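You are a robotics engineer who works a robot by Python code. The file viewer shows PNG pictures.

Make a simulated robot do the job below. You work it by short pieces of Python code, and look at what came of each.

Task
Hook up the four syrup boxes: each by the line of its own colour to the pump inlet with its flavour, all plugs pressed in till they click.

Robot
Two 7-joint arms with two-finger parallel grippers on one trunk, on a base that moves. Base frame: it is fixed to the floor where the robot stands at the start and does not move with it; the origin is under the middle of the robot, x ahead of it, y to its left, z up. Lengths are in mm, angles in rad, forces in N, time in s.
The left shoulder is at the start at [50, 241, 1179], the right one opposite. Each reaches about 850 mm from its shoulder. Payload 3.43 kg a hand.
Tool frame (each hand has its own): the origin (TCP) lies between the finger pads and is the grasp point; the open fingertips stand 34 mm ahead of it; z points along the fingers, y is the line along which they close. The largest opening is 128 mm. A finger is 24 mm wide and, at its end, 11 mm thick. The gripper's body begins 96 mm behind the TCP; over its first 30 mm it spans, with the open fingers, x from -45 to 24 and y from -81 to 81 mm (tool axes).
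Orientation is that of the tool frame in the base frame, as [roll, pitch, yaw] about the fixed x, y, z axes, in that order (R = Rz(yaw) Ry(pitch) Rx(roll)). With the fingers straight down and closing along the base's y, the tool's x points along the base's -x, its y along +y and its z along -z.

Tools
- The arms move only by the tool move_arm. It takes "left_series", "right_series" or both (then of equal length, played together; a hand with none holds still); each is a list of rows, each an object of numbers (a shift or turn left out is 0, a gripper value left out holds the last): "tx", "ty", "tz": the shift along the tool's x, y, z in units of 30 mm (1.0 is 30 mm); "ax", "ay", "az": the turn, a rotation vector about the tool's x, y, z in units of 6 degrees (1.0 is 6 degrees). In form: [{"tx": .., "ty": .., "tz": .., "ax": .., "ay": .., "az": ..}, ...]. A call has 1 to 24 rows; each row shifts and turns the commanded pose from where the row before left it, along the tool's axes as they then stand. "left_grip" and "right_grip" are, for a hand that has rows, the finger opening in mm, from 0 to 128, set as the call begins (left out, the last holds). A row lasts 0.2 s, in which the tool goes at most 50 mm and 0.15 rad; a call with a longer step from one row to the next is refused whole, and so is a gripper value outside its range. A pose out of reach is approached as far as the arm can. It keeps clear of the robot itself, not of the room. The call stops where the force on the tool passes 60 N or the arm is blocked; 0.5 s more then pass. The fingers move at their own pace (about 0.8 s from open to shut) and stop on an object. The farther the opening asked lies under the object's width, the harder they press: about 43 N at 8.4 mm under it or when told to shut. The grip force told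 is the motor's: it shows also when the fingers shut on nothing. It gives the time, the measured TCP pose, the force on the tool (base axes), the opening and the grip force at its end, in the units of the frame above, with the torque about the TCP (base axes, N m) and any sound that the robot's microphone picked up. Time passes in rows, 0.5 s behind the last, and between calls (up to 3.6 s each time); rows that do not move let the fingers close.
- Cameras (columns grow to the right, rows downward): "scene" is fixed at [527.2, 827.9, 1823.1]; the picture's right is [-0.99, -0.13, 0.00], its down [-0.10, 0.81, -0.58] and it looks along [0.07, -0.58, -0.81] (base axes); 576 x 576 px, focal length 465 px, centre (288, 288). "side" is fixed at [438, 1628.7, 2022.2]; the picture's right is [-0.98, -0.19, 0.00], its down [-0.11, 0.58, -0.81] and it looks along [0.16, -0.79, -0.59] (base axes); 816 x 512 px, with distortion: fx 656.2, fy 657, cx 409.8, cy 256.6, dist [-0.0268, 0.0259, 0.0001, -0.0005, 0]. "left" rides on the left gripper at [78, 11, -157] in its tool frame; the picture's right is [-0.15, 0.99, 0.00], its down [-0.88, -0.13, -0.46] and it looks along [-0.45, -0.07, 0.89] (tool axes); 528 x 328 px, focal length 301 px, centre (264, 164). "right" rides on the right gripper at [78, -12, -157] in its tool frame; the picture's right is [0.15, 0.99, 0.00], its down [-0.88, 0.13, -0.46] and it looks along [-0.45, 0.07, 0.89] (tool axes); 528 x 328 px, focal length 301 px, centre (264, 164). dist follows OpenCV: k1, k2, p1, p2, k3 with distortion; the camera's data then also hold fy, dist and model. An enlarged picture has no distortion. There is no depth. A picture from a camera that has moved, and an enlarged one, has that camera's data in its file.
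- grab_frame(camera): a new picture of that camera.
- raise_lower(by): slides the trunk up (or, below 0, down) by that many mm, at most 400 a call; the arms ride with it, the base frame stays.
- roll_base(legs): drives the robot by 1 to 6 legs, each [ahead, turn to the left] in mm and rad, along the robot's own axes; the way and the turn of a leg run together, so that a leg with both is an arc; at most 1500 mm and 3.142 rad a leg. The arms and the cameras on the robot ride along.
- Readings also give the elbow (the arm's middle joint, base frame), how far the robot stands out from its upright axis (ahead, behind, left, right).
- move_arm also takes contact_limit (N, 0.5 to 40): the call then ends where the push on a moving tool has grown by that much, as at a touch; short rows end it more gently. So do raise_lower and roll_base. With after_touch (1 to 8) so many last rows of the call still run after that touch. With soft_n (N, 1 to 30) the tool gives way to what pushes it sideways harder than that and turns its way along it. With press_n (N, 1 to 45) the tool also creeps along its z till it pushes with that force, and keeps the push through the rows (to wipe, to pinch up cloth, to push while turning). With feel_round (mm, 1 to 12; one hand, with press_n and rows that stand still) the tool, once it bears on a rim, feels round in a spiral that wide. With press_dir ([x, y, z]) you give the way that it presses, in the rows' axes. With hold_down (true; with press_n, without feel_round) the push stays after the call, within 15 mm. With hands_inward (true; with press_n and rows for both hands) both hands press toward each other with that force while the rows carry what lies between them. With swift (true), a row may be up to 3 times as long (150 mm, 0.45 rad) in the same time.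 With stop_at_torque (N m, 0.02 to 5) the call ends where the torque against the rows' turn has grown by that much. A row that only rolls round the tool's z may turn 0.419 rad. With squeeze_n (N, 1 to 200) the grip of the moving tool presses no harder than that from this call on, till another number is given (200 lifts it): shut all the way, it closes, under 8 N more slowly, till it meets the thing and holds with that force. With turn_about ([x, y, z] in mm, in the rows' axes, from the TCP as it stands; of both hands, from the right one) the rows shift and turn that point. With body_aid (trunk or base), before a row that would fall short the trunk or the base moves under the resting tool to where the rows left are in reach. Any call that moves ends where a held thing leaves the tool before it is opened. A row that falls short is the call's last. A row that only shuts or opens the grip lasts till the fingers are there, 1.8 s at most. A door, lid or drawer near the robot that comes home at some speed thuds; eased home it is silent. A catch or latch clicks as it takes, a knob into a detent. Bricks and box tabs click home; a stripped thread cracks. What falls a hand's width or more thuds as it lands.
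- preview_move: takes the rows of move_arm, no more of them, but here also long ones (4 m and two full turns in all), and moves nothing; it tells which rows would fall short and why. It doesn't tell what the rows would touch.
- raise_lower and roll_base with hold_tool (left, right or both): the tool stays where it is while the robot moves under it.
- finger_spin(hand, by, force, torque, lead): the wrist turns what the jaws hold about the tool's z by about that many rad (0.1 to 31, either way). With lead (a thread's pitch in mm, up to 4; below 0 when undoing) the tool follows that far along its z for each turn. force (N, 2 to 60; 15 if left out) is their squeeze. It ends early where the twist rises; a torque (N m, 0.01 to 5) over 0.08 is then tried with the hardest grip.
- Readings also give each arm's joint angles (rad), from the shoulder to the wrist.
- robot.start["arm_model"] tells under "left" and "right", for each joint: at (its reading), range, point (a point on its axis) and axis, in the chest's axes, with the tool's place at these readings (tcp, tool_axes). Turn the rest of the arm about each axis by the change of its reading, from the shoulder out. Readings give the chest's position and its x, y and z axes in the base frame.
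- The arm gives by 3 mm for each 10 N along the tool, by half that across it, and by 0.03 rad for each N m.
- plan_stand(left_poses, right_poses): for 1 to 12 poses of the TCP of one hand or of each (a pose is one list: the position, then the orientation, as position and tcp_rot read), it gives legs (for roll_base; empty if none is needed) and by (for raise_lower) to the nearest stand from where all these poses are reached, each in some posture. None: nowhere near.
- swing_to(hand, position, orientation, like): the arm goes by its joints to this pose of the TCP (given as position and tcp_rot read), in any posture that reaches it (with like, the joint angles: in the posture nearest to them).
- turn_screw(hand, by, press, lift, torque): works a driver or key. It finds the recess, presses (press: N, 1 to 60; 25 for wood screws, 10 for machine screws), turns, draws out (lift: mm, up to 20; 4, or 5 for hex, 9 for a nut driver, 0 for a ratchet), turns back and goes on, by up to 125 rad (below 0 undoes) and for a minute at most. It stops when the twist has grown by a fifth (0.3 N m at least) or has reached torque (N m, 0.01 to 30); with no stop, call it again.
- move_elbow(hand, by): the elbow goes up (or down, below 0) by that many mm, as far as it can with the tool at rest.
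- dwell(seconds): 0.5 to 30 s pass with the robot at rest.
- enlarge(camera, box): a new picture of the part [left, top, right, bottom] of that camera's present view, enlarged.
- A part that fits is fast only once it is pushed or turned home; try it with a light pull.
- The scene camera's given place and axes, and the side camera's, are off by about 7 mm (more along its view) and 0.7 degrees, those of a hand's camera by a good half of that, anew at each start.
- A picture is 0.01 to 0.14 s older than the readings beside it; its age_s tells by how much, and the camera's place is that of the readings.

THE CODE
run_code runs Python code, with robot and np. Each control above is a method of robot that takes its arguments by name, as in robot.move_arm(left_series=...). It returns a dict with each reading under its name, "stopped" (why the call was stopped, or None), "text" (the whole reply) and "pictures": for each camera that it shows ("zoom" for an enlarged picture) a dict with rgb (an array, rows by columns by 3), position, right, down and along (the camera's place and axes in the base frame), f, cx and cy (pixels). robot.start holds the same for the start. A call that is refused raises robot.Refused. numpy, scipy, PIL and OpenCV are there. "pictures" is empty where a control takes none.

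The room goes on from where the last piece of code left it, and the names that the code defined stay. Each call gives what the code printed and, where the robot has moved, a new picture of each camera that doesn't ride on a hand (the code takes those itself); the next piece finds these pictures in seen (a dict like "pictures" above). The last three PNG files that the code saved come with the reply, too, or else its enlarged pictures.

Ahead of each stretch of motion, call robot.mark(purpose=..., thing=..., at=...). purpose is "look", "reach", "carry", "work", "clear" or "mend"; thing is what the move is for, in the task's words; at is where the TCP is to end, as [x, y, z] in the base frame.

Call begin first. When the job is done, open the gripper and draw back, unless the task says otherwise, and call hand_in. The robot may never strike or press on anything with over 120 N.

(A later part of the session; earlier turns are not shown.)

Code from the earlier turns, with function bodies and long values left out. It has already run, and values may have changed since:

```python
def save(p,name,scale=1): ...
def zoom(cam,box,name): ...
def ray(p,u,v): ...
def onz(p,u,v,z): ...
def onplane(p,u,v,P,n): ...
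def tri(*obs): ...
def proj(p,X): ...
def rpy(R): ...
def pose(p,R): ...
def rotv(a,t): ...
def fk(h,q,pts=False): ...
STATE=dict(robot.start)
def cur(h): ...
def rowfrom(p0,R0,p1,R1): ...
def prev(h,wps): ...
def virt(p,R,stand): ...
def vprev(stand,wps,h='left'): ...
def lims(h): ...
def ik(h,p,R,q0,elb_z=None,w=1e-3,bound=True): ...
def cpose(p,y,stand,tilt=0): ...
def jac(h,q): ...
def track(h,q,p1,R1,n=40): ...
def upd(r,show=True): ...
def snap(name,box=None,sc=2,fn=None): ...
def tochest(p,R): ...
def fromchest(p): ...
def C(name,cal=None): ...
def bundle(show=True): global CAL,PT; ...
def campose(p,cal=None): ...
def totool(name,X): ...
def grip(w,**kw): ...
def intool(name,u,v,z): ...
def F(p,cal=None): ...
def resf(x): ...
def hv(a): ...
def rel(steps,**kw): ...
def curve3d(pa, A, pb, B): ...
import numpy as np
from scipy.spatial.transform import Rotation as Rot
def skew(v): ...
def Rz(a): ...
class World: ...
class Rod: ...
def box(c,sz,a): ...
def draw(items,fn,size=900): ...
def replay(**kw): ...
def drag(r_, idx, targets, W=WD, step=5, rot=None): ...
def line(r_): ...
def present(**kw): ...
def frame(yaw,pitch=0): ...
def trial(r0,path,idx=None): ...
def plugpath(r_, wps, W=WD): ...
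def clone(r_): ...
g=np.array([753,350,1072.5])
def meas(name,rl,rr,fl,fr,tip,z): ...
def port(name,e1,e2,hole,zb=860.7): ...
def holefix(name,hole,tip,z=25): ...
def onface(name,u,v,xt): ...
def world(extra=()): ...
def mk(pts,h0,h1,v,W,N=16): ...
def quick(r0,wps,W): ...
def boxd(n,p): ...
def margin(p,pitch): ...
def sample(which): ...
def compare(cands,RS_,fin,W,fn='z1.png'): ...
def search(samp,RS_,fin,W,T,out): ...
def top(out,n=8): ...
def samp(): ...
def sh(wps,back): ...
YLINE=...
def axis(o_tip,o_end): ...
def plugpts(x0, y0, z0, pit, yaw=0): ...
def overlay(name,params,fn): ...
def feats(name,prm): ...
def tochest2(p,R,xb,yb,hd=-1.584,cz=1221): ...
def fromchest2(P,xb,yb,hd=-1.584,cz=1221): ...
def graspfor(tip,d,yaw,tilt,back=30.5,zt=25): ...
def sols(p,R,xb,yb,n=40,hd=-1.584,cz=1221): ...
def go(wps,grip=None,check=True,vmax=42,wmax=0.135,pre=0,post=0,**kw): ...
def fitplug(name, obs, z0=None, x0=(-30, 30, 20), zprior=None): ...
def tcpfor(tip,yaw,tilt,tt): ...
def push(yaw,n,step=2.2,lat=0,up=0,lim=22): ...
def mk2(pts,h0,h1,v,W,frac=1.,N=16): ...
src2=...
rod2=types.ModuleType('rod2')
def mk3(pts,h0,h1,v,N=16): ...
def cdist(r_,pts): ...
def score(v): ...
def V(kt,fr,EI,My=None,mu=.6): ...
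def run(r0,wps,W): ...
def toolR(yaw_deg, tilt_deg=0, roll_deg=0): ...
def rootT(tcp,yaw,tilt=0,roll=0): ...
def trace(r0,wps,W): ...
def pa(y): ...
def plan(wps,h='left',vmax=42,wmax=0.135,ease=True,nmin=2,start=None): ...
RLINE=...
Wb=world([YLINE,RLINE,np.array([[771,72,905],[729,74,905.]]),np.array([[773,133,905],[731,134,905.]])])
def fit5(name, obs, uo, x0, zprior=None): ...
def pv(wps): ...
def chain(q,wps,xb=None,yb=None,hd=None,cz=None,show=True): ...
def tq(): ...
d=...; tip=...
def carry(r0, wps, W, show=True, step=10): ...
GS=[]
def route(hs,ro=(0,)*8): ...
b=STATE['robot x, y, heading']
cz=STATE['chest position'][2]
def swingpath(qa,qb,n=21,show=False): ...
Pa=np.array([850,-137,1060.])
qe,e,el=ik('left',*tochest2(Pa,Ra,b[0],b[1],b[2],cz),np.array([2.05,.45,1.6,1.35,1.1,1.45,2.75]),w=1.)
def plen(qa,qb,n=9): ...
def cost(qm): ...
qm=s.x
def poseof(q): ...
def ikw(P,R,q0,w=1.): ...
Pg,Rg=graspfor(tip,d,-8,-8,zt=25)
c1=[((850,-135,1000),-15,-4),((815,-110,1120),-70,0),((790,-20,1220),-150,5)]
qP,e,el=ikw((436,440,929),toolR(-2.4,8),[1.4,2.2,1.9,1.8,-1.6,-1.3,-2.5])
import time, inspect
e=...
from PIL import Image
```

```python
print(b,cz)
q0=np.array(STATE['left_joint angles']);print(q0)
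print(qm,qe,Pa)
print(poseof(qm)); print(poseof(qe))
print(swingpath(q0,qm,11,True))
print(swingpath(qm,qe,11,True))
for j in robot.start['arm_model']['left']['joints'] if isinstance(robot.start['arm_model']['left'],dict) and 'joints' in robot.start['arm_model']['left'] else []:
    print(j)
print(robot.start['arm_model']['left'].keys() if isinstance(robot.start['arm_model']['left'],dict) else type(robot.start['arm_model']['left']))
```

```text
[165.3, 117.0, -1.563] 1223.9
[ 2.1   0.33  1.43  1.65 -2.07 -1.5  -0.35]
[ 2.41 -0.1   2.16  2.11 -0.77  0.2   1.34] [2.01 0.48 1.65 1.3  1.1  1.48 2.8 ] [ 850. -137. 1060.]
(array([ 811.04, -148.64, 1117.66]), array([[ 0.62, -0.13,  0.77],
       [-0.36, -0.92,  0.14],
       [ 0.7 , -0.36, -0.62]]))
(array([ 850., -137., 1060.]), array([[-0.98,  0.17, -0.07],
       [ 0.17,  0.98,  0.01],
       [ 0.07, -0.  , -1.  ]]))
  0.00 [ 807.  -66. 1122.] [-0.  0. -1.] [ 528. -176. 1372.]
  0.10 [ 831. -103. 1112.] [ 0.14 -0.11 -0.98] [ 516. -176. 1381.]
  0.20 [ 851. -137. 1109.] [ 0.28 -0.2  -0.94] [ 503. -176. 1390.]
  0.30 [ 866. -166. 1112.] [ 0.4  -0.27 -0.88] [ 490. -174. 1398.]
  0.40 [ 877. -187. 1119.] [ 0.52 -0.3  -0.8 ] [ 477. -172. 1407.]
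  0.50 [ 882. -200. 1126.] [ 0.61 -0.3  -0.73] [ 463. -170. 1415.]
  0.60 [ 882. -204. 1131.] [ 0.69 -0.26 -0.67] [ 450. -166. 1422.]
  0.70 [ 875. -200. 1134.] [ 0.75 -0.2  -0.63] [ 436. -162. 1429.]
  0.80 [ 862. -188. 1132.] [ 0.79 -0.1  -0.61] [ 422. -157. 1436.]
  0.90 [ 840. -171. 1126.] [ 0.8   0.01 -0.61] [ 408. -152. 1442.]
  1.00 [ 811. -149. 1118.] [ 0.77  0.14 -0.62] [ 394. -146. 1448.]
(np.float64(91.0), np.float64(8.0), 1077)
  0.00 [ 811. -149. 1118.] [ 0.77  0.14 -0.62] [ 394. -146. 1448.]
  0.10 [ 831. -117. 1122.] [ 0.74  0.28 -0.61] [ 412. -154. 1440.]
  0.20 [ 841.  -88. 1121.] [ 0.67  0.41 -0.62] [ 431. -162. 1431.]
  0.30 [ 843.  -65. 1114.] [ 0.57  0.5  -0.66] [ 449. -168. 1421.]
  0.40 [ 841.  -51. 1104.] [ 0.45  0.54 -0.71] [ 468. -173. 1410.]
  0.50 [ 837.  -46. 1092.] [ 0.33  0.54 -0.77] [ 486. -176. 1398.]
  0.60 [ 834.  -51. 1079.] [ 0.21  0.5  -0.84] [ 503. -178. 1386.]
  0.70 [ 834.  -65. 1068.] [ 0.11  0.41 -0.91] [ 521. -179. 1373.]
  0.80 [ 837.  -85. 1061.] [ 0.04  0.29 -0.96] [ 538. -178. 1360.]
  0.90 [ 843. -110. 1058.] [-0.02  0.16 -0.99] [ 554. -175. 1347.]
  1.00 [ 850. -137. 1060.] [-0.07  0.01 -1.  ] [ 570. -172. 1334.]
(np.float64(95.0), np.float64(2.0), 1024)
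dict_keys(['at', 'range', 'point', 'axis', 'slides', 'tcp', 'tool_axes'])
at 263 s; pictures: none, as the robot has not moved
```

```python
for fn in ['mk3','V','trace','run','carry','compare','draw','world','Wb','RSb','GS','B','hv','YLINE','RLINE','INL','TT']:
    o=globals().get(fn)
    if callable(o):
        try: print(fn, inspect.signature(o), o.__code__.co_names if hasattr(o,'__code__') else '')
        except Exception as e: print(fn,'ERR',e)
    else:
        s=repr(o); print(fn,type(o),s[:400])
am=robot.start['arm_model']['left']
print(am['range'])
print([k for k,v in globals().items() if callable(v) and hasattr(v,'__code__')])
```

```text
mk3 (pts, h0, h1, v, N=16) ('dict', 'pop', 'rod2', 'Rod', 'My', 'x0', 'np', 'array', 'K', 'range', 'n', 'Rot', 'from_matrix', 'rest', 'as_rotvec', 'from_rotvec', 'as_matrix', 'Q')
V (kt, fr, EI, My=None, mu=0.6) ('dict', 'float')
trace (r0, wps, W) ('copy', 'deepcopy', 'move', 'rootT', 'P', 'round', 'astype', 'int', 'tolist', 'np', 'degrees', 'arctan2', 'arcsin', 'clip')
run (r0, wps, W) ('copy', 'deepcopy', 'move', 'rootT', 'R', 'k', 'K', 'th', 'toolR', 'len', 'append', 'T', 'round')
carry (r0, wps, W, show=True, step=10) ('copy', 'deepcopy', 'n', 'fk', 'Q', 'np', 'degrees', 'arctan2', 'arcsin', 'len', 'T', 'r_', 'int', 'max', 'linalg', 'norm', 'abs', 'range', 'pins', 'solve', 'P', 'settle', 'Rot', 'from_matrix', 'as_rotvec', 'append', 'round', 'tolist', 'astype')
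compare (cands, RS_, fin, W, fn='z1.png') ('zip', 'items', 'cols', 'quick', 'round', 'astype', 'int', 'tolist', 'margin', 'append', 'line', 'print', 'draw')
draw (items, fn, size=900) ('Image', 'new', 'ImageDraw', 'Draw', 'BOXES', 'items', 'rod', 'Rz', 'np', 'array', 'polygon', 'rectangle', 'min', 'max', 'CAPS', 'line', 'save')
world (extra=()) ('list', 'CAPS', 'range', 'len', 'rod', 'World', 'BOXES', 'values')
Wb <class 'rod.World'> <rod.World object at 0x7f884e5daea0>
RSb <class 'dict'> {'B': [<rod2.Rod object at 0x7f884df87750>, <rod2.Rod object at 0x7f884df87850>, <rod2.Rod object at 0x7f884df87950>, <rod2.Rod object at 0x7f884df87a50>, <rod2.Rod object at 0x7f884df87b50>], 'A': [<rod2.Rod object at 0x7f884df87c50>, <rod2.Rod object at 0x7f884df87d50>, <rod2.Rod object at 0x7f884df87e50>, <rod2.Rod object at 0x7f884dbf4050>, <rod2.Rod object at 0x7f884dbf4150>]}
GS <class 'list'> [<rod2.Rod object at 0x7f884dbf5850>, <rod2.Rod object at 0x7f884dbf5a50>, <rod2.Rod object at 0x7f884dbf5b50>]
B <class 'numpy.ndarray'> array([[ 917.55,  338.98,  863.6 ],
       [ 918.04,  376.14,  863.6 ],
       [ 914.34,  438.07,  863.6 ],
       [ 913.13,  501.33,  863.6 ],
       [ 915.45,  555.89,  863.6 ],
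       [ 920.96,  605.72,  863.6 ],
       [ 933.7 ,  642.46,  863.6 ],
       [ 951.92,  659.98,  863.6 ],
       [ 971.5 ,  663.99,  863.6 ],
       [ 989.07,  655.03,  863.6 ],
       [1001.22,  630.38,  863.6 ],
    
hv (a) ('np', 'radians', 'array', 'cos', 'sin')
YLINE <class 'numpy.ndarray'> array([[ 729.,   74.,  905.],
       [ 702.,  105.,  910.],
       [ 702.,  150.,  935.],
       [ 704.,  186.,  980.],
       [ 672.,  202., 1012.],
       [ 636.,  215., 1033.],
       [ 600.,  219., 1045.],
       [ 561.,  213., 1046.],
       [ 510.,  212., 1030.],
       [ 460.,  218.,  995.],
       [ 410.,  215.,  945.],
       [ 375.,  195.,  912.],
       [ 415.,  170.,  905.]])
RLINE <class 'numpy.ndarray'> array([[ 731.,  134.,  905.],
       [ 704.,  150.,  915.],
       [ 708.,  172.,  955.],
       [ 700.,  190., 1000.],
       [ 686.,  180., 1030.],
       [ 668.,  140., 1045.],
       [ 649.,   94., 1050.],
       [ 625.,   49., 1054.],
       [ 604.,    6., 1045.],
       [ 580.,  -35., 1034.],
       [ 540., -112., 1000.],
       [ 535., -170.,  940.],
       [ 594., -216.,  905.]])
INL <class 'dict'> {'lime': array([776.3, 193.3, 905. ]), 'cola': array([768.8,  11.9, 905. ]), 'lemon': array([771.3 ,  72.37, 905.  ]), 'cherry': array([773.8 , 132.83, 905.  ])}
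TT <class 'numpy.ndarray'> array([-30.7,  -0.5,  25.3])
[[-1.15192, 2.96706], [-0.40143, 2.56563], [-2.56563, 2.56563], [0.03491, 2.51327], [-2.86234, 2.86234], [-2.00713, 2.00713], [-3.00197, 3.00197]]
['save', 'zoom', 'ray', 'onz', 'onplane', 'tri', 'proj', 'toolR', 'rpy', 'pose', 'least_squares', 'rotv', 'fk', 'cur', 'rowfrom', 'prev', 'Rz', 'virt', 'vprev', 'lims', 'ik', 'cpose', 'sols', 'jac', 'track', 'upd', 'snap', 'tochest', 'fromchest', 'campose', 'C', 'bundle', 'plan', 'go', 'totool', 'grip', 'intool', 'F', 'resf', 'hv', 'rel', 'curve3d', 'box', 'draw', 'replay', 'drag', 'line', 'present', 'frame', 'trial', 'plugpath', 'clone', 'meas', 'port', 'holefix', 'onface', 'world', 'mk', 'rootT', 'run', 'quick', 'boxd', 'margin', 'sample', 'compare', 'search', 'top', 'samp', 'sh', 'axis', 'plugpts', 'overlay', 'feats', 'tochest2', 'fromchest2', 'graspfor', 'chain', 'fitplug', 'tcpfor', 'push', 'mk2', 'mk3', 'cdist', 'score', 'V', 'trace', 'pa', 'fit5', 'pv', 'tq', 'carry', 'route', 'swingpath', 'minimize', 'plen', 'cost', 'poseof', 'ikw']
at 263 s; pictures: none, as the robot has not moved
```

```python
print(open(rod2.__file__).read())
import dis
g=GS[0]
print(g.__dict__.keys())
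print(np.round(g.P).astype(int).tolist() if not callable(g.P) else None)
```

```text
Traceback (most recent call last):
  File "code195", line 1, in <module>
    print(open(rod2.__file__).read())
               ^^^^^^^^^^^^^
AttributeError: module 'rod2' has no attribute '__file__'. Did you mean: '__name__'?
at 263 s; pictures: none, as the robot has not moved
```

```python
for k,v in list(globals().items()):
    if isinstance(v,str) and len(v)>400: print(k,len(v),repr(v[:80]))
g=GS[0]
print(g.__dict__.keys())
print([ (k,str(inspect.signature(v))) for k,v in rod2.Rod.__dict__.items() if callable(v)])
```

```text
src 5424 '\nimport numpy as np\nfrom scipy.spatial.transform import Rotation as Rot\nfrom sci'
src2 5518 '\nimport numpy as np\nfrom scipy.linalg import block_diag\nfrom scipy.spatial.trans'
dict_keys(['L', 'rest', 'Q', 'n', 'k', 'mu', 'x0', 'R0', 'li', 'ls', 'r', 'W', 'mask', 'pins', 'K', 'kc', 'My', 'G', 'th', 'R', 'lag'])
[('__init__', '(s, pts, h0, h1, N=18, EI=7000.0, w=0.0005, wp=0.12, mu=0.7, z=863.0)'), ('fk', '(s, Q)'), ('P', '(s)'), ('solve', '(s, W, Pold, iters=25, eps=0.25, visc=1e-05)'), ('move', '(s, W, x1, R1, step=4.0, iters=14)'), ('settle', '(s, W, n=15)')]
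at 263 s; pictures: none, as the robot has not moved
```

```python
print(src2)
for g in GS:
    print(np.round(g.x0), np.round(g.R0,2).tolist(), g.pins)
    print(np.round(g.P()).astype(int).tolist())
```

```text
Q=Q
            if it==iters//2: lag=c
            if a*np.abs(d).max()<2e-5: break
        s.lag=en(s.Q,True)[4]
        My=getattr(s,'My',None)
        if My:
            th=s.th;m=np.linalg.norm(th,axis=1);ex=np.maximum(m-My/s.k,0)*0.15
            D=Rot.from_rotvec(th*(ex/np.maximum(m,1e-9))[:,None]).as_matrix()
            s.rest=s.rest@D;s.Q=D.transpose(0,2,1)@s.Q
    def move(s,W,x1,R1,step=4.,iters=14):
        x0,R0=s.x0.copy(),s.R0.copy();w=Rot.from_matrix(R1@R0.T).as_rotvec()
        n=int(max(np.linalg.norm(x1-x0)/step,np.linalg.norm(w)/(step*0.012),1))+1
        for k in range(1,n+1):
            Pold=s.P();Rold=s.R0
            s.x0=x0+(x1-x0)*k/n;s.R0=Rot.from_rotvec(w*k/n).as_matrix()@R0
            s.Q[0]=s.rest[0].T@s.R0.T@Rold@s.rest[0]@s.Q[0]
            s.solve(W,Pold,iters)
    def settle(s,W,n=15):
        for k in range(n): s.solve(W,s.P(),10)

[734. 195. 904.] [[-1.0, -0.04, 0.0], [0.04, -1.0, -0.0], [-0.0, 0.0, 1.0]] []
[[732, 191, 906], [729, 187, 908], [727, 183, 910], [725, 179, 913], [723, 175, 915], [720, 171, 917], [718, 167, 919], [716, 163, 921], [715, 159, 924], [714, 155, 927], [712, 151, 929], [711, 147, 932], [710, 143, 935], [709, 139, 937], [708, 135, 940], [707, 130, 943], [706, 126, 945], [706, 122, 948], [705, 118, 951], [704, 114, 954], [703, 110, 957], [703, 106, 960], [702, 102, 962], [701, 97, 965], [701, 93, 968], [700, 89, 971], [699, 85, 974], [698, 81, 977], [697, 77, 979], [696, 73, 982], [695, 69, 985], [695, 65, 988], [693, 61, 990], [692, 56, 993], [690, 52, 995], [689, 48, 998], [688, 44, 1001], [686, 40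, 1003], [685, 36, 1006], [684, 32, 1008], [682, 27, 1010], [681, 23, 1013], [679, 19, 1015], [678, 14, 1017], [676, 10, 1019], [675, 6, 1021], [673, 2, 1023], [672, -3, 1026], [670, -7, 1027], [669, -12, 1029], [668, -16, 1031], [666, -21, 1033], [665, -25, 1034], [664, -30, 1036], [662, -34, 1038], [661, -39, 1040], [661, -44, 1040], [662, -48, 1040], [663, -53, 1041], [663, -58, 1041], [664, -63, 1041], [664, -67, 1042], [665, -72, 1042], [665, -77, 1042], [669, -80, 1040], [672, -83, 1038], [675, -85, 1036], [679, -88, 1034], [682, -91, 1032], [685, -94, 1030], [689, -97, 1028], [692, -100, 1026], [696, -100, 1023], [700, -101, 1021], [704, -101, 1018], [708, -101, 1015], [712, -102, 1012], [716, -102, 1009], [720, -102, 1006], [724, -103, 1003], [728, -102, 1000], [733, -101, 998], [737, -100, 995], [741, -99, 992], [745, -98, 989], [749, -97, 986], [753, -96, 983], [757, -96, 980], [761, -94, 977], [765, -93, 975], [769, -92, 972], [773, -91, 969], [777, -89, 966], [781, -88, 964], [785, -87, 961], [789, -86, 958], [793, -84, 955], [797, -83, 953], [801, -82, 950], [805, -80, 948], [809, -79, 945], [814, -78, 942], [818, -76, 940], [822, -75, 937], [826, -74, 935], [830, -72, 932], [834, -71, 930], [839, -69, 928], [843, -68, 925], [847, -66, 923], [851, -65, 920], [855, -63, 918], [860, -62, 916], [864, -60, 913], [868, -59, 911], [872, -57, 909], [877, -56, 907], [881, -54, 904], [885, -53, 902], [889, -51, 900], [894, -50, 898], [898, -48, 896], [902, -47, 894], [907, -45, 892], [911, -44, 890], [915, -42, 888], [920, -41, 886], [924, -39, 883], [931, -37, 880], [940, -34, 876], [948, -32, 873], [956, -29, 869], [968, -26, 864]]
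[734. 195. 904.] [[-1.0, -0.04, 0.0], [0.04, -1.0, -0.0], [-0.0, 0.0, 1.0]] []
[[731, 191, 906], [729, 187, 908], [726, 183, 910], [724, 179, 912], [721, 175, 914], [719, 172, 916], [716, 168, 917], [714, 164, 919], [713, 159, 922], [712, 155, 925], [712, 151, 927], [711, 147, 930], [710, 142, 932], [710, 138, 935], [709, 134, 937], [709, 129, 940], [709, 125, 943], [709, 121, 946], [709, 117, 948], [709, 113, 951], [709, 109, 954], [709, 104, 957], [709, 100, 960], [709, 96, 962], [709, 92, 965], [709, 88, 968], [709, 83, 971], [709, 79, 974], [709, 75, 977], [709, 71, 980], [709, 67, 982], [710, 63, 985], [709, 58, 988], [708, 54, 991], [708, 50, 994], [707, 46, 996], [707, 42, 999], [706, 37, 1002], [706, 33, 1004], [705, 29, 1007], [704, 25, 1010], [703, 20, 1012], [702, 16, 1015], [701, 12, 1017], [700, 8, 1020], [700, 3, 1022], [699, -1, 1024], [698, -5, 1027], [697, -10, 1029], [696, -14, 1031], [695, -19, 1034], [694, -23, 1036], [693, -27, 1038], [692, -32, 1040], [691, -36, 1042], [690, -41, 1045], [691, -45, 1045], [692, -50, 1046], [693, -55, 1047], [693, -59, 1048], [694, -64, 1049], [695, -68, 1050], [696, -73, 1051], [697, -78, 1052], [700, -81, 1050], [703, -84, 1049], [707, -87, 1047], [710, -90, 1045], [714, -93, 1044], [717, -96, 1042], [721, -99, 1041], [724, -102, 1039], [728, -103, 1036], [732, -103, 1033], [736, -104, 1031], [740, -105, 1028], [744, -105, 1025], [748, -106, 1022], [752, -107, 1019], [756, -107, 1017], [760, -107, 1013], [764, -107, 1010], [768, -106, 1007], [772, -106, 1004], [776, -105, 1001], [780, -105, 998], [784, -105, 995], [788, -104, 992], [792, -104, 989], [796, -103, 986], [800, -102, 983], [804, -102, 980], [808, -101, 977], [812, -100, 974], [816, -100, 971], [820, -99, 968], [824, -98, 965], [829, -98, 962], [833, -97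, 959], [837, -96, 957], [841, -96, 954], [845, -95, 951], [849, -94, 948], [853, -94, 945], [857, -93, 942], [861, -92, 940], [866, -92, 937], [870, -91, 934], [874, -90, 932], [878, -90, 929], [882, -89, 926], [887, -88, 923], [891, -88, 921], [895, -87, 918], [900, -86, 916], [904, -85, 913], [908, -85, 911], [913, -84, 908], [917, -83, 906], [921, -83, 903], [926, -82, 901], [930, -81, 899], [935, -81, 896], [939, -80, 894], [943, -79, 892], [948, -79, 889], [952, -78, 887], [957, -77, 885], [964, -76, 881], [973, -76, 877], [981, -75, 873], [989, -74, 870], [1002, -73, 864]]
[734. 195. 904.] [[-1.0, -0.04, 0.0], [0.04, -1.0, -0.0], [-0.0, 0.0, 1.0]] []
[[732, 191, 906], [730, 187, 908], [727, 183, 910], [725, 179, 912], [723, 175, 914], [721, 171, 916], [718, 167, 919], [716, 163, 921], [715, 159, 923], [714, 155, 926], [713, 150, 928], [712, 146, 931], [710, 142, 934], [709, 138, 936], [708, 134, 939], [707, 130, 942], [706, 125, 944], [706, 121, 947], [705, 117, 950], [704, 113, 953], [704, 109, 956], [703, 105, 958], [702, 101, 961], [702, 97, 964], [701, 92, 967], [700, 88, 970], [699, 84, 973], [698, 80, 976], [697, 76, 979], [696, 72, 981], [695, 68, 984], [694, 64, 987], [692, 61, 990], [691, 57, 993], [689, 53, 995], [688, 49, 998], [686, 45, 1001], [684, 41, 1004], [683, 37, 1007], [681, 33, 1009], [680, 29, 1012], [678, 25, 1014], [676, 21, 1017], [674, 17, 1019], [673, 13, 1022], [671, 9, 1024], [669, 5, 1027], [667, 1, 1029], [666, -3, 1031], [664, -8, 1034], [663, -12, 1036], [661, -16, 1038], [659, -20, 1040], [658, -24, 1043], [656, -29, 1045], [655, -33, 1047], [655, -37, 1048], [655, -42, 1049], [656, -47, 1050], [656, -51, 1051], [657, -56, 1052], [657, -61, 1053], [658, -65, 1054], [658, -70, 1055], [662, -73, 1054], [665, -76, 1052], [669, -79, 1051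], [672, -82, 1049], [676, -85, 1048], [679, -88, 1046], [683, -91, 1045], [686, -94, 1043], [691, -94, 1041], [695, -95, 1038], [699, -95, 1035], [703, -95, 1032], [707, -96, 1030], [711, -96, 1027], [716, -97, 1024], [720, -97, 1022], [724, -96, 1019], [728, -95, 1016], [732, -94, 1013], [736, -94, 1010], [740, -93, 1007], [744, -92, 1004], [747, -91, 1001], [751, -90, 998], [755, -89, 995], [759, -88, 992], [763, -87, 989], [767, -86, 986], [771, -84, 983], [775, -83, 980], [779, -82, 977], [783, -81, 974], [787, -80, 971], [790, -78, 968], [794, -77, 965], [798, -76, 962], [802, -75, 959], [806, -73, 956], [810, -72, 953], [814, -71, 950], [818, -69, 948], [822, -68, 945], [826, -67, 942], [830, -66, 939], [834, -64, 937], [838, -63, 934], [842, -62, 931], [846, -60, 928], [850, -59, 926], [854, -57, 923], [858, -56, 920], [862, -55, 918], [866, -53, 915], [870, -52, 912], [874, -50, 910], [878, -49, 907], [883, -48, 905], [887, -46, 902], [891, -45, 900], [895, -43, 897], [899, -42, 895], [903, -41, 892], [908, -39, 890], [912, -38, 887], [918, -36, 883], [927, -34, 879], [935, -31, 874], [942, -29, 870], [954, -26, 864]]
at 263 s; pictures: none, as the robot has not moved
```

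```python
from scipy.spatial.transform import Rotation as Rot
from scipy.optimize import minimize
Pg=np.array([867,-138,899.])
lift=[(Pg,-8,-8),((850,-135,1000),-15,0),((815,-110,1120),-70,0),((790,-20,1220),-150,0)]
res=chain(np.array(qe),lift)
print(type(res)); print(res)
```

```text
[ 867. -138.  899.] (-8, -8) q [1.68 0.69 2.   1.08 1.2  1.32 2.89] m 0.11 err 0.0 elb [ 619. -157. 1241.] min z 1240
   [ 850 -135 1000] (-15, 0) q [1.93 0.46 1.77 1.42 1.18 1.28 2.65] m 0.12 err 0.0 elb [ 564. -183. 1315.] min z 1243
   [ 815 -110 1120] (-70, 0) q [2.26 0.31 1.61 1.55 0.9  1.36 1.72] m 0.39 err 0.0 elb [ 522. -155. 1406.] min z 1318
   [ 790  -20 1220] (-150, 0) q [2.75 0.22 1.56 1.59 0.4  1.36 0.42] m 0.22 err 0.0 elb [ 494.  -44. 1500.] min z 1410
<class 'tuple'>
(array([2.75, 0.22, 1.56, 1.59, 0.4 , 1.36, 0.42]), np.float64(0.10711502740110834))
at 263 s; pictures: none, as the robot has not moved
```

```python
Q1=res[0].copy()
Q2=np.array([1.03,1.87,1.71,1.51,-1.7,-1.87,-0.08])
print(poseof(Q2))
lo=np.array([r[0] for r in am['range']]);hi=np.array([r[1] for r in am['range']])
def seg(qa,qb,n=9):
    return [poseof(qa+(qb-qa)*t) for t in np.linspace(0,1,n)]
def dev(ps):
    P=np.array([p[0] for p in ps]);a,bb=P[0],P[-1];u=bb-a
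    t=np.clip((P-a)@u/(u@u),0,1);return np.linalg.norm(P-a-t[:,None]*u,axis=1).max(), min(a[2],bb[2])-P[:,2].min()
ROOT=np.array([715,190,930.])
def pcost(qs):
    c=0
    for qa,qb in zip(qs[:-1],qs[1:]):
        ps=seg(qa,qb);P=np.array([p[0] for p in ps])
        c+=np.linalg.norm(np.diff(P,axis=0),axis=1).sum()/200+0.4*np.linalg.norm(qb-qa)
        dv,sk=dev(ps);c+=(max(0,dv-110)/20)**2+(max(0,sk-25)/10)**2
        for p,R in ps:
            tail=p+R@np.array([60,0,25.]);dd=np.linalg.norm(tail-ROOT)
            c+=(max(0,dd-440)/25)**2+(max(0,300-dd)/40)**2+(max(0,1130-p[2])/25)**2
    for q in qs[1:-1]:
        c+=((np.maximum(0,lo+0.12-q)+np.maximum(0,q-hi+0.12))**2).sum()*200
    return c
best=[]
rng=np.random.default_rng(0)
for k in range(10):
    x0=(Q1+Q2)/2+rng.normal(0,0.4,7)
    r_=minimize(lambda x:pcost([Q1,x,Q2]),x0,method='BFGS',options={'maxiter':60})
    best.append((r_.fun,r_.x))
best.sort(key=lambda t:t[0])
for f,x in best[:6]: print(round(f,2),x,poseof(x)[0],poseof(x)[1][:,2],poseof(x)[1][:,0])
Qa=best[0][1]
print(swingpath(Q1,Qa,9,True));print(swingpath(Qa,Q2,9,True))
print(swingpath(Q1,Q2,11,True))
```

```text
(array([ 640.71,  460.06, 1158.78]), array([[ 0.18, -0.98, -0.01],
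       [-0.98, -0.18,  0.09],
       [-0.09, -0.  , -1.  ]]))
5.77 [ 1.05  0.81  1.76  2.03 -1.4  -0.41  0.13] [ 811.37  392.9  1192.82] [ 0.27  0.96 -0.08] [ 0.03 -0.09 -0.99]
5.78 [ 1.03  0.73  1.81  2.06 -1.63 -0.27  0.06] [ 801.56  381.57 1200.95] [0.24 0.97 0.04] [-0.25  0.11 -0.96]
5.78 [ 0.85  0.52  1.89  2.09 -1.28 -0.14  0.24] [ 843.1   320.38 1195.03] [0.46 0.86 0.22] [ 0.13  0.18 -0.97]
5.79 [ 0.78  0.42  1.9   2.12 -1.2  -0.08  0.28] [ 847.25  293.54 1198.73] [0.52 0.8  0.31] [ 0.21  0.23 -0.95]
5.86 [ 0.92  0.52  1.97  2.09 -1.66  0.12  0.22] [ 840.95  314.93 1199.87] [0.48 0.81 0.33] [-0.18  0.46 -0.87]
5.87 [ 0.89  0.82  1.93  1.97 -1.15 -0.41  0.17] [ 834.24  408.63 1155.03] [ 0.33  0.94 -0.1 ] [ 0.17 -0.17 -0.97]
  0.00 [ 790.  -20. 1220.] [ 0.  0. -1.] [ 494.  -44. 1500.]
  0.12 [ 820.   52. 1176.] [ 0.07  0.42 -0.9 ] [ 516.  -96. 1464.]
  0.25 [ 848.  120. 1167.] [ 0.16  0.73 -0.66] [ 537. -136. 1417.]
  0.38 [ 875.  172. 1176.] [ 0.27  0.89 -0.38] [ 558. -164. 1363.]
  0.50 [ 899.  210. 1184.] [ 0.38  0.91 -0.15] [ 578. -177. 1307.]
  0.62 [ 913.  245. 1182.] [ 0.48  0.88 -0.04] [ 597. -176. 1251.]
  0.75 [ 906.  288. 1176.] [ 0.51  0.86 -0.02] [ 614. -161. 1199.]
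  0.88 [ 873.  341. 1175.] [ 0.44  0.9  -0.06] [ 631. -135. 1155.]
  1.00 [ 811.  393. 1193.] [ 0.27  0.96 -0.08] [ 646. -101. 1121.]
(np.float64(111.0), np.float64(25.0), 1082)
  0.00 [ 811.  393. 1193.] [ 0.27  0.96 -0.08] [ 646. -101. 1121.]
  0.12 [ 798.  425. 1174.] [ 0.19  0.95 -0.25] [ 670.  -72. 1137.]
  0.25 [ 781.  449. 1158.] [ 0.11  0.9  -0.41] [ 689.  -40. 1155.]
  0.38 [ 760.  467. 1145.] [ 0.04  0.83 -0.56] [ 704.   -7. 1174.]
  0.50 [ 737.  477. 1137.] [-0.01  0.72 -0.7 ] [ 713.   28. 1195.]
  0.62 [ 713.  481. 1134.] [-0.05  0.58 -0.81] [ 717.   63. 1216.]
  0.75 [ 689.  478. 1136.] [-0.06  0.43 -0.9 ] [ 716.   99. 1237.]
  0.88 [ 664.  471. 1144.] [-0.05  0.26 -0.96] [ 709.  134. 1258.]
  1.00 [ 641.  460. 1159.] [-0.01  0.09 -1.  ] [ 696.  167. 1278.]
(np.float64(63.0), np.float64(25.0), 1100)
  0.00 [ 790.  -20. 1220.] [ 0.  0. -1.] [ 494.  -44. 1500.]
  0.10 [ 861.   62. 1164.] [ 0.15  0.38 -0.91] [ 542.  -80. 1461.]
  0.20 [ 923.  141. 1138.] [ 0.3   0.64 -0.71] [ 586. -101. 1412.]
  0.30 [ 975.  205. 1123.] [ 0.46  0.73 -0.5 ] [ 626. -104. 1360.]
  0.40 [1009.  258. 1102.] [ 0.6   0.7  -0.39] [ 659.  -91. 1309.]
  0.50 [1015.  311. 1071.] [ 0.67  0.61 -0.43] [ 686.  -61. 1266.]
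  0.60 [ 985.  370. 1040.] [ 0.63  0.53 -0.56] [ 704.  -19. 1236.]
  0.70 [ 919.  429. 1028.] [ 0.49  0.47 -0.73] [ 715.   30. 1221.]
  0.80 [ 826.  472. 1044.] [ 0.29  0.4  -0.87] [ 717.   82. 1224.]
  0.90 [ 727.  485. 1091.] [ 0.09  0.27 -0.96] [ 711.  129. 1244.]
  1.00 [ 641.  460. 1159.] [-0.01  0.09 -1.  ] [ 696.  167. 1278.]
(np.float64(335.0), np.float64(131.0), 1003)
at 263 s; pictures: none, as the robot has not moved
```

```python
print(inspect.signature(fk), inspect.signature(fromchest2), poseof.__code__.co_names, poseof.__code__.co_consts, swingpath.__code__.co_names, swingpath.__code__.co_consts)
o=fk('left',Q1) if len(inspect.signature(fk).parameters)>1 else fk(Q1)
print([np.shape(x) for x in o])
```

```text
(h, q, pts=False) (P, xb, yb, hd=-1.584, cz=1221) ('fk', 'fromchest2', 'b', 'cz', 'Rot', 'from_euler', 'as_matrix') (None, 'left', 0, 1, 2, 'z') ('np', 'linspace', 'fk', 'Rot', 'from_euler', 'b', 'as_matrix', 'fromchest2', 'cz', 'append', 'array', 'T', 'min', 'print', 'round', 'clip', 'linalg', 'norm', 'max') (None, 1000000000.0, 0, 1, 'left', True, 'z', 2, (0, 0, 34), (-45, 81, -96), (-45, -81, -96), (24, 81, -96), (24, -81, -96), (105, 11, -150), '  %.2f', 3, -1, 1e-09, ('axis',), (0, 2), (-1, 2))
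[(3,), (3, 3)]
at 263 s; pictures: none, as the robot has not moved
```

```python
o=fk('left',Q1,True);print([np.shape(x) for x in o])
def elb(q):
    o=fk('left',q,True);return fromchest2(np.array(o[2][3]),b[0],b[1],b[2],cz)
print(elb(Q1),elb(q0),STATE['left_elbow'])
def pcost2(qs,ez=1210):
    c=pcost(qs)
    for qa,qb in zip(qs[:-1],qs[1:]):
        for t in (0.25,0.5,0.75,1): c+=(max(0,ez-elb(qa+(qb-qa)*t)[2])/25)**2
    return c
best=[]
for k in range(6):
    x0=Qa+rng.normal(0,0.3,7)
    r_=minimize(lambda x:pcost2([Q1,x,Q2]),x0,method='BFGS',options={'maxiter':60})
    best.append((r_.fun,r_.x))
best.sort(key=lambda t:t[0])
for f,x in best[:6]: print(round(f,2),x,poseof(x)[0],poseof(x)[1][:,2],poseof(x)[1][:,0])
Qa=best[0][1]
print(swingpath(Q1,Qa,9,True));print(swingpath(Qa,Q2,9,True))
```

```text
[(3,), (3, 3), (7, 3), (7, 3)]
[ 493.58  -43.9  1500.03] [ 528.05 -175.87 1371.88] [528.9, -179.1, 1371.0]
6.02 [ 1.57  0.76  1.24  2.14 -1.83 -0.35  0.01] [ 756.17  366.71 1299.44] [ 0.18  0.98 -0.07] [-0.07 -0.06 -1.  ]
6.02 [ 1.57  0.76  1.24  2.14 -1.83 -0.35  0.01] [ 756.17  366.71 1299.44] [ 0.18  0.98 -0.07] [-0.07 -0.06 -1.  ]
6.02 [ 1.57  0.76  1.24  2.14 -1.83 -0.35  0.01] [ 755.99  366.7  1299.55] [ 0.18  0.98 -0.07] [-0.07 -0.06 -1.  ]
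6.09 [ 1.4   1.12  1.42  1.79 -1.19 -0.79  0.14] [ 885.34  416.89 1198.87] [ 0.45  0.79 -0.42] [ 0.26 -0.56 -0.79]
6.09 [ 1.4   1.12  1.42  1.79 -1.19 -0.79  0.14] [ 885.34  416.89 1198.87] [ 0.45  0.79 -0.42] [ 0.26 -0.56 -0.79]
6.09 [ 1.4   1.12  1.42  1.79 -1.19 -0.79  0.14] [ 885.34  416.89 1198.87] [ 0.45  0.79 -0.42] [ 0.26 -0.56 -0.79]
  0.00 [ 790.  -20. 1220.] [ 0.  0. -1.] [ 494.  -44. 1500.]
  0.12 [ 814.   83. 1194.] [ 0.06  0.43 -0.9 ] [ 514.  -79. 1475.]
  0.25 [ 832.  172. 1210.] [ 0.12  0.75 -0.65] [ 533. -109. 1445.]
  0.38 [ 848.  232. 1247.] [ 0.2   0.91 -0.35] [ 552. -132. 1411.]
  0.50 [ 864.  267. 1282.] [ 0.3   0.95 -0.11] [ 571. -148. 1374.]
  0.62 [ 872.  289. 1301.] [0.39 0.92 0.02] [ 588. -157. 1336.]
  0.75 [ 862.  311. 1303.] [0.43 0.9  0.03] [ 605. -159. 1299.]
  0.88 [ 825.  340. 1298.] [ 0.36  0.93 -0.02] [ 620. -153. 1263.]
  1.00 [ 756.  367. 1299.] [ 0.18  0.98 -0.07] [ 635. -142. 1230.]
(np.float64(110.0), np.float64(26.0), 1163)
  0.00 [ 756.  367. 1299.] [ 0.18  0.98 -0.07] [ 635. -142. 1230.]
  0.12 [ 750.  399. 1256.] [ 0.09  0.97 -0.23] [ 662. -108. 1217.]
  0.25 [ 735.  428. 1218.] [-0.    0.92 -0.38] [ 684.  -70. 1209.]
  0.38 [ 715.  450. 1185.] [-0.09  0.84 -0.53] [ 701.  -29. 1206.]
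  0.50 [ 693.  465. 1160.] [-0.16  0.73 -0.67] [ 712.   13. 1210.]
  0.62 [ 673.  473. 1143.] [-0.19  0.59 -0.79] [ 717.   55. 1219.]
  0.75 [ 658.  474. 1137.] [-0.17  0.42 -0.89] [ 716.   96. 1234.]
  0.88 [ 647.  469. 1142.] [-0.11  0.25 -0.96] [ 709.  134. 1254.]
  1.00 [ 641.  460. 1159.] [-0.01  0.09 -1.  ] [ 696.  167. 1278.]
(np.float64(46.0), np.float64(22.0), 1107)
at 263 s; pictures: none, as the robot has not moved
```

```python
import copy
def drive(r_,c1,R1,W,step=8):
    X,R,P=r_.fk(r_.Q);i0=len(P)-3
    c0=P[i0].copy();R0=R[-1].copy()
    w=Rot.from_matrix(R1@R0.T).as_rotvec()
    n=int(max(np.linalg.norm(c1-c0)/step,np.linalg.norm(w)/(step*0.012),1))+1
    for k in range(1,n+1):
        Rt=Rot.from_rotvec(w*k/n).as_matrix()@R0
        r_.pins=[('p',i0,c0+(c1-c0)*k/n),('r',r_.n-1,Rt)]
        r_.solve(W,r_.P(),12)
    X,R,P=r_.fk(r_.Q)
    return 2*(c1-P[i0]), 4000*Rot.from_matrix(R1@R[-1].T).as_rotvec()
def bend(r_):
    X,R,P=r_.fk(r_.Q);T=R[:,:,0]
    a=np.degrees(np.arccos(np.clip((T[1:]*T[:-1]).sum(1),-1,1)));return a
def start_state(g,tip,yaw,pitch,W):
    r_=copy.deepcopy(g);X,R,P=r_.fk(r_.Q)
    d0=R[-1][:,0];d1=np.array([np.cos(np.radians(yaw))*np.cos(np.radians(pitch)),np.sin(np.radians(yaw))*np.cos(np.radians(pitch)),np.sin(np.radians(pitch))])
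    ax=np.cross(d0,d1);Rr=Rot.from_rotvec(ax/np.linalg.norm(ax)*np.arccos(np.clip(d0@d1,-1,1))).as_matrix()
    drive(r_,tip-d1*26+[0,0,3],Rr@R[-1],W);return r_
def simposes(r_,poses,W,show=True):
    X,R,P=r_.fk(r_.Q);p0,R0=poses[0]
    cl=R0.T@(P[-3]-p0);Rl=R0.T@R[-1];out=[]
    for p,Rt in poses[1:]:
        Fo,M=drive(r_,p+Rt@cl,Rt@Rl,W);a=bend(r_);P=r_.P()
        if show: print(np.round(p).astype(int),'F%.1f'%np.linalg.norm(Fo),'Mtool',np.round(Rt.T@M).astype(int),'bend%.0f@%d'%(a.max(),a.argmax()),'mid',np.round(P[[31,63,95]]).astype(int).tolist())
        out.append(P.copy())
    return out
def cart(wps,n=3):
    out=[]
    for a,c in zip(wps[:-1],wps[1:]):
        for t in np.arange(1,n+1)/n:
            out.append((np.array(a[0])*(1-t)+np.array(c[0])*t,toolR(a[1]*(1-t)+c[1]*t,a[2]*(1-t)+c[2]*t)))
    return out
fin=[((640,460,1160),100,5),((520,450,1130),60,5),((450,430,1080),25,5),((425,438,985),5,8),((425,440,929),-2.4,8)]
poses=[(Pg,toolR(-8,-8))]+cart(lift,2)+seg(Q1,Qa,7)[1:]+seg(Qa,Q2,4)[1:]+cart(fin,2)
Wg=world([(YLINE,),(RLINE,)][:0]) if False else Wb
t0=time.time()
outs=[]
for g in GS[:2]:
    r_=start_state(g,tip,-8,-16,Wg)
    print(np.round(r_.P()[7::8]).astype(int).tolist())
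    o=simposes(r_,poses,Wg);outs.append(o)
    print(np.round(r_.P()[7::8]).astype(int).tolist(), time.time()-t0)
```

```text
[[716, 164, 922], [708, 130, 943], [703, 97, 965], [693, 65, 988], [673, 37, 1009], [649, 12, 1029], [625, -14, 1048], [612, -49, 1057], [624, -84, 1045], [649, -103, 1021], [677, -113, 994], [706, -118, 967], [738, -122, 942], [771, -125, 919], [806, -128, 899], [843, -131, 884]]
[ 858 -136  950] F0.6 Mtool [  5 -10  13] bend51@7 mid [[692, 66, 988], [591, -29, 1062], [689, -113, 995]]
[ 850 -135 1000] F1.0 Mtool [ 6  3 31] bend49@7 mid [[692, 66, 988], [586, -17, 1068], [674, -116, 1020]]
[ 832 -122 1060] F1.6 Mtool [10 23 69] bend47@7 mid [[692, 66, 989], [579, -2, 1073], [660, -99, 1047]]
[ 815 -110 1120] F2.0 Mtool [13 32 57] bend51@8 mid [[692, 67, 990], [576, 2, 1069], [667, -71, 1074]]
[ 802  -65 1170] F1.4 Mtool [-11  32  13] bend67@7 mid [[693, 69, 990], [599, -12, 1084], [730, 36, 1111]]
[ 790  -20 1220] F0.8 Mtool [-7 69 46] bend59@7 mid [[693, 69, 990], [628, 28, 1121], [774, 73, 1132]]
[ 820  115 1195] F0.4 Mtool [-61  27 -46] bend41@7 mid [[739, 145, 1024], [833, 262, 1063], [946, 189, 1117]]
[ 843  216 1234] F0.6 Mtool [ -6  64 -82] bend41@0 mid [[752, 245, 1024], [874, 344, 1028], [959, 275, 1132]]
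[ 864  267 1282] F0.7 Mtool [  44   22 -118] bend41@7 mid [[755, 256, 1022], [891, 331, 1018], [960, 276, 1140]]
[ 871  296 1303] F0.6 Mtool [ 46 -12 -91] bend44@7 mid [[748, 266, 1016], [888, 329, 1003], [937, 283, 1137]]
[ 841  330 1299] F0.3 Mtool [ 39 -12 -36] bend48@7 mid [[732, 280, 1006], [862, 358, 983], [890, 322, 1124]]
[ 756  367 1299] F0.1 Mtool [ 33 -11  18] bend54@7 mid [[717, 289, 999], [822, 400, 987], [803, 368, 1128]]
[ 722  443 1195] F0.2 Mtool [25 -2 40] bend58@7 mid [[716, 298, 972], [799, 404, 898], [778, 405, 1037]]
[ 668  474 1140] F0.4 Mtool [ 5 11 55] bend60@7 mid [[720, 301, 960], [807, 403, 883], [755, 409, 1013]]
[ 641  460 1159] F0.4 Mtool [-20  43  56] bend60@7 mid [[726, 300, 973], [823, 415, 946], [751, 385, 1068]]
[ 580  455 1145] F0.4 Mtool [-22  41  81] bend62@7 mid [[716, 303, 977], [784, 437, 984], [681, 378, 1070]]
[ 520  450 1130] F0.4 Mtool [-26  37 101] bend59@7 mid [[708, 303, 985], [726, 445, 1028], [606, 366, 1073]]
[ 485  440 1105] F0.6 Mtool [-17  41 137] bend52@7 mid [[711, 303, 984], [692, 440, 1035], [564, 357, 1058]]
[ 450  430 1080] F0.5 Mtool [-36  31 108] bend50@13 mid [[691, 300, 996], [619, 422, 1049], [494, 332, 1045]]
[ 438  434 1032] F0.5 Mtool [-44  21 103] bend52@13 mid [[685, 299, 997], [592, 416, 1027], [463, 332, 1011]]
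[425 438 985] F0.5 Mtool [-51   6 106] bend52@13 mid [[678, 296, 999], [568, 405, 1000], [431, 334, 979]]
[425 439 957] F0.6 Mtool [-91   1 128] bend51@13 mid [[676, 294, 1004], [564, 401, 1012], [429, 337, 969]]
[425 440 929] F1.0 Mtool [-127  -12  148] bend47@13 mid [[674, 292, 1008], [561, 396, 1017], [426, 342, 960]]
[[710, 205, 935], [704, 232, 964], [693, 262, 989], [674, 292, 1008], [650, 322, 1019], [623, 352, 1024], [595, 381, 1022], [561, 396, 1017], [524, 386, 1010], [492, 365, 999], [460, 348, 982], [426, 342, 960], [394, 352, 938], [370, 379, 921], [375, 417, 910], [406, 444, 908]] 8.835352659225464
[[714, 164, 921], [708, 130, 942], [703, 97, 964], [693, 66, 987], [673, 39, 1010], [650, 14, 1031], [627, -11, 1053], [619, -46, 1068], [636, -80, 1061], [662, -99, 1038], [690, -108, 1010], [717, -114, 981], [744, -119, 952], [774, -123, 925], [807, -127, 902], [843, -131, 884]]
[ 858 -136  950] F0.6 Mtool [ 12 -22   8] bend52@7 mid [[692, 66, 987], [594, -26, 1068], [695, -109, 1007]]
[ 850 -135 1000] F1.0 Mtool [ 11 -11  28] bend49@7 mid [[692, 66, 987], [588, -13, 1075], [679, -113, 1036]]
[ 832 -122 1060] F1.6 Mtool [ 4 10 69] bend47@7 mid [[692, 67, 988], [580, 2, 1076], [661, -97, 1063]]
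[ 815 -110 1120] F2.0 Mtool [ 0 22 59] bend50@8 mid [[693, 67, 989], [576, 7, 1072], [665, -69, 1086]]
[ 802  -65 1170] F1.5 Mtool [ 3 33 18] bend67@7 mid [[693, 69, 991], [595, -10, 1081], [724, 30, 1113]]
[ 790  -20 1220] F1.0 Mtool [-9 75 52] bend61@7 mid [[694, 72, 992], [620, 44, 1122], [768, 73, 1131]]
[ 820  115 1195] F0.5 Mtool [-68  31 -58] bend41@7 mid [[734, 113, 1010], [824, 221, 1063], [945, 159, 1101]]
[ 843  216 1234] F0.7 Mtool [ 14  58 -91] bend42@0 mid [[752, 194, 1030], [856, 308, 1031], [956, 250, 1121]]
[ 864  267 1282] F0.7 Mtool [  27   42 -105] bend42@0 mid [[753, 285, 997], [908, 302, 999], [961, 275, 1141]]
[ 871  296 1303] F0.5 Mtool [ 52  16 -76] bend40@0 mid [[750, 297, 985], [905, 296, 990], [942, 287, 1138]]
[ 841  330 1299] F0.2 Mtool [ 51   6 -15] bend46@7 mid [[749, 302, 978], [903, 305, 977], [903, 310, 1128]]
[ 756  367 1299] F0.2 Mtool [46  5 36] bend52@7 mid [[742, 309, 977], [888, 349, 1002], [821, 353, 1135]]
[ 722  443 1195] F0.3 Mtool [44 10 63] bend58@7 mid [[746, 316, 951], [887, 377, 937], [803, 397, 1053]]
[ 668  474 1140] F0.5 Mtool [27 25 78] bend60@7 mid [[746, 319, 943], [877, 398, 926], [775, 412, 1026]]
[ 641  460 1159] F0.6 Mtool [-5 67 78] bend60@7 mid [[745, 318, 954], [869, 407, 966], [762, 394, 1065]]
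[ 580  455 1145] F0.6 Mtool [  0  59 100] bend60@7 mid [[732, 325, 959], [819, 438, 1009], [692, 386, 1069]]
[ 520  450 1130] F0.6 Mtool [  2  54 106] bend58@7 mid [[712, 331, 962], [740, 454, 1041], [613, 371, 1066]]
[ 485  440 1105] F0.6 Mtool [  2  55 127] bend52@7 mid [[713, 330, 962], [692, 442, 1055], [563, 354, 1051]]
[ 450  430 1080] F1.0 Mtool [ 11  57 174] bend54@15 mid [[715, 330, 962], [660, 428, 1051], [525, 348, 1035]]
[ 438  434 1032] F1.2 Mtool [  3  41 200] bend60@15 mid [[716, 329, 964], [647, 430, 1034], [512, 354, 1005]]
[425 438 985] F2.7 Mtool [-102   25  293] bend73@15 mid [[717, 327, 968], [634, 425, 1023], [499, 351, 991]]
[425 439 957] F5.9 Mtool [-244    2  393] bend84@15 mid [[718, 327, 969], [631, 424, 1023], [496, 350, 990]]
[425 440 929] F7.5 Mtool [-315   60  395] bend91@15 mid [[720, 327, 968], [620, 405, 1028], [490, 349, 967]]
[[706, 222, 914], [701, 259, 930], [710, 294, 948], [720, 327, 968], [717, 360, 991], [692, 385, 1011], [658, 401, 1024], [620, 405, 1028], [585, 389, 1022], [554, 367, 1010], [521, 351, 992], [490, 349, 967], [461, 358, 940], [435, 375, 914], [411, 403, 898], [408, 441, 909]] 16.792337656021118
at 263 s; pictures: none, as the robot has not moved
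```

```python
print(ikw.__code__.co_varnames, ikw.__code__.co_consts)
for P_,h_,t_ in [((620,400,1240),95,30),((600,400,1260),90,40),((580,400,1240),80,35),((640,380,1270),100,40),((560,420,1220),80,30)]:
    o=ikw(np.array(P_,float),toolR(h_,t_),Q2)
    q_=o[0] if isinstance(o,tuple) else o
    print(P_,h_,t_,o,elb(q_),poseof(q_)[0])
```

```text
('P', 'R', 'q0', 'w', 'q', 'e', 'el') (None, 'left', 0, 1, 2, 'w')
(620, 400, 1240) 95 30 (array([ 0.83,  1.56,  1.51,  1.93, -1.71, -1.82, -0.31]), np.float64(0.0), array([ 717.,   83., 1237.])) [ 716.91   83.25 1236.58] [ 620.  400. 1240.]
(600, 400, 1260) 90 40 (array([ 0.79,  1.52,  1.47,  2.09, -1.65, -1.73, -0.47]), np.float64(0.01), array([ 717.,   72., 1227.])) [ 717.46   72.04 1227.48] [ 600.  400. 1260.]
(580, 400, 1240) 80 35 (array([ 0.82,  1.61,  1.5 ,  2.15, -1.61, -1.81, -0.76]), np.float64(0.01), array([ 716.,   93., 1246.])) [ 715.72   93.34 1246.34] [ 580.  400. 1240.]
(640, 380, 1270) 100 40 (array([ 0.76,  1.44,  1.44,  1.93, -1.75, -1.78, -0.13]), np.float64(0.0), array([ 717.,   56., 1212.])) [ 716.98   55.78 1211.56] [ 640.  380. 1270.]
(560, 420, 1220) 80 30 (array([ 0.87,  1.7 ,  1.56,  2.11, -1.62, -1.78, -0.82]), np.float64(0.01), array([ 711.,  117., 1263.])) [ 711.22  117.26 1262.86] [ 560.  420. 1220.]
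at 263 s; pictures: none, as the robot has not moved
```

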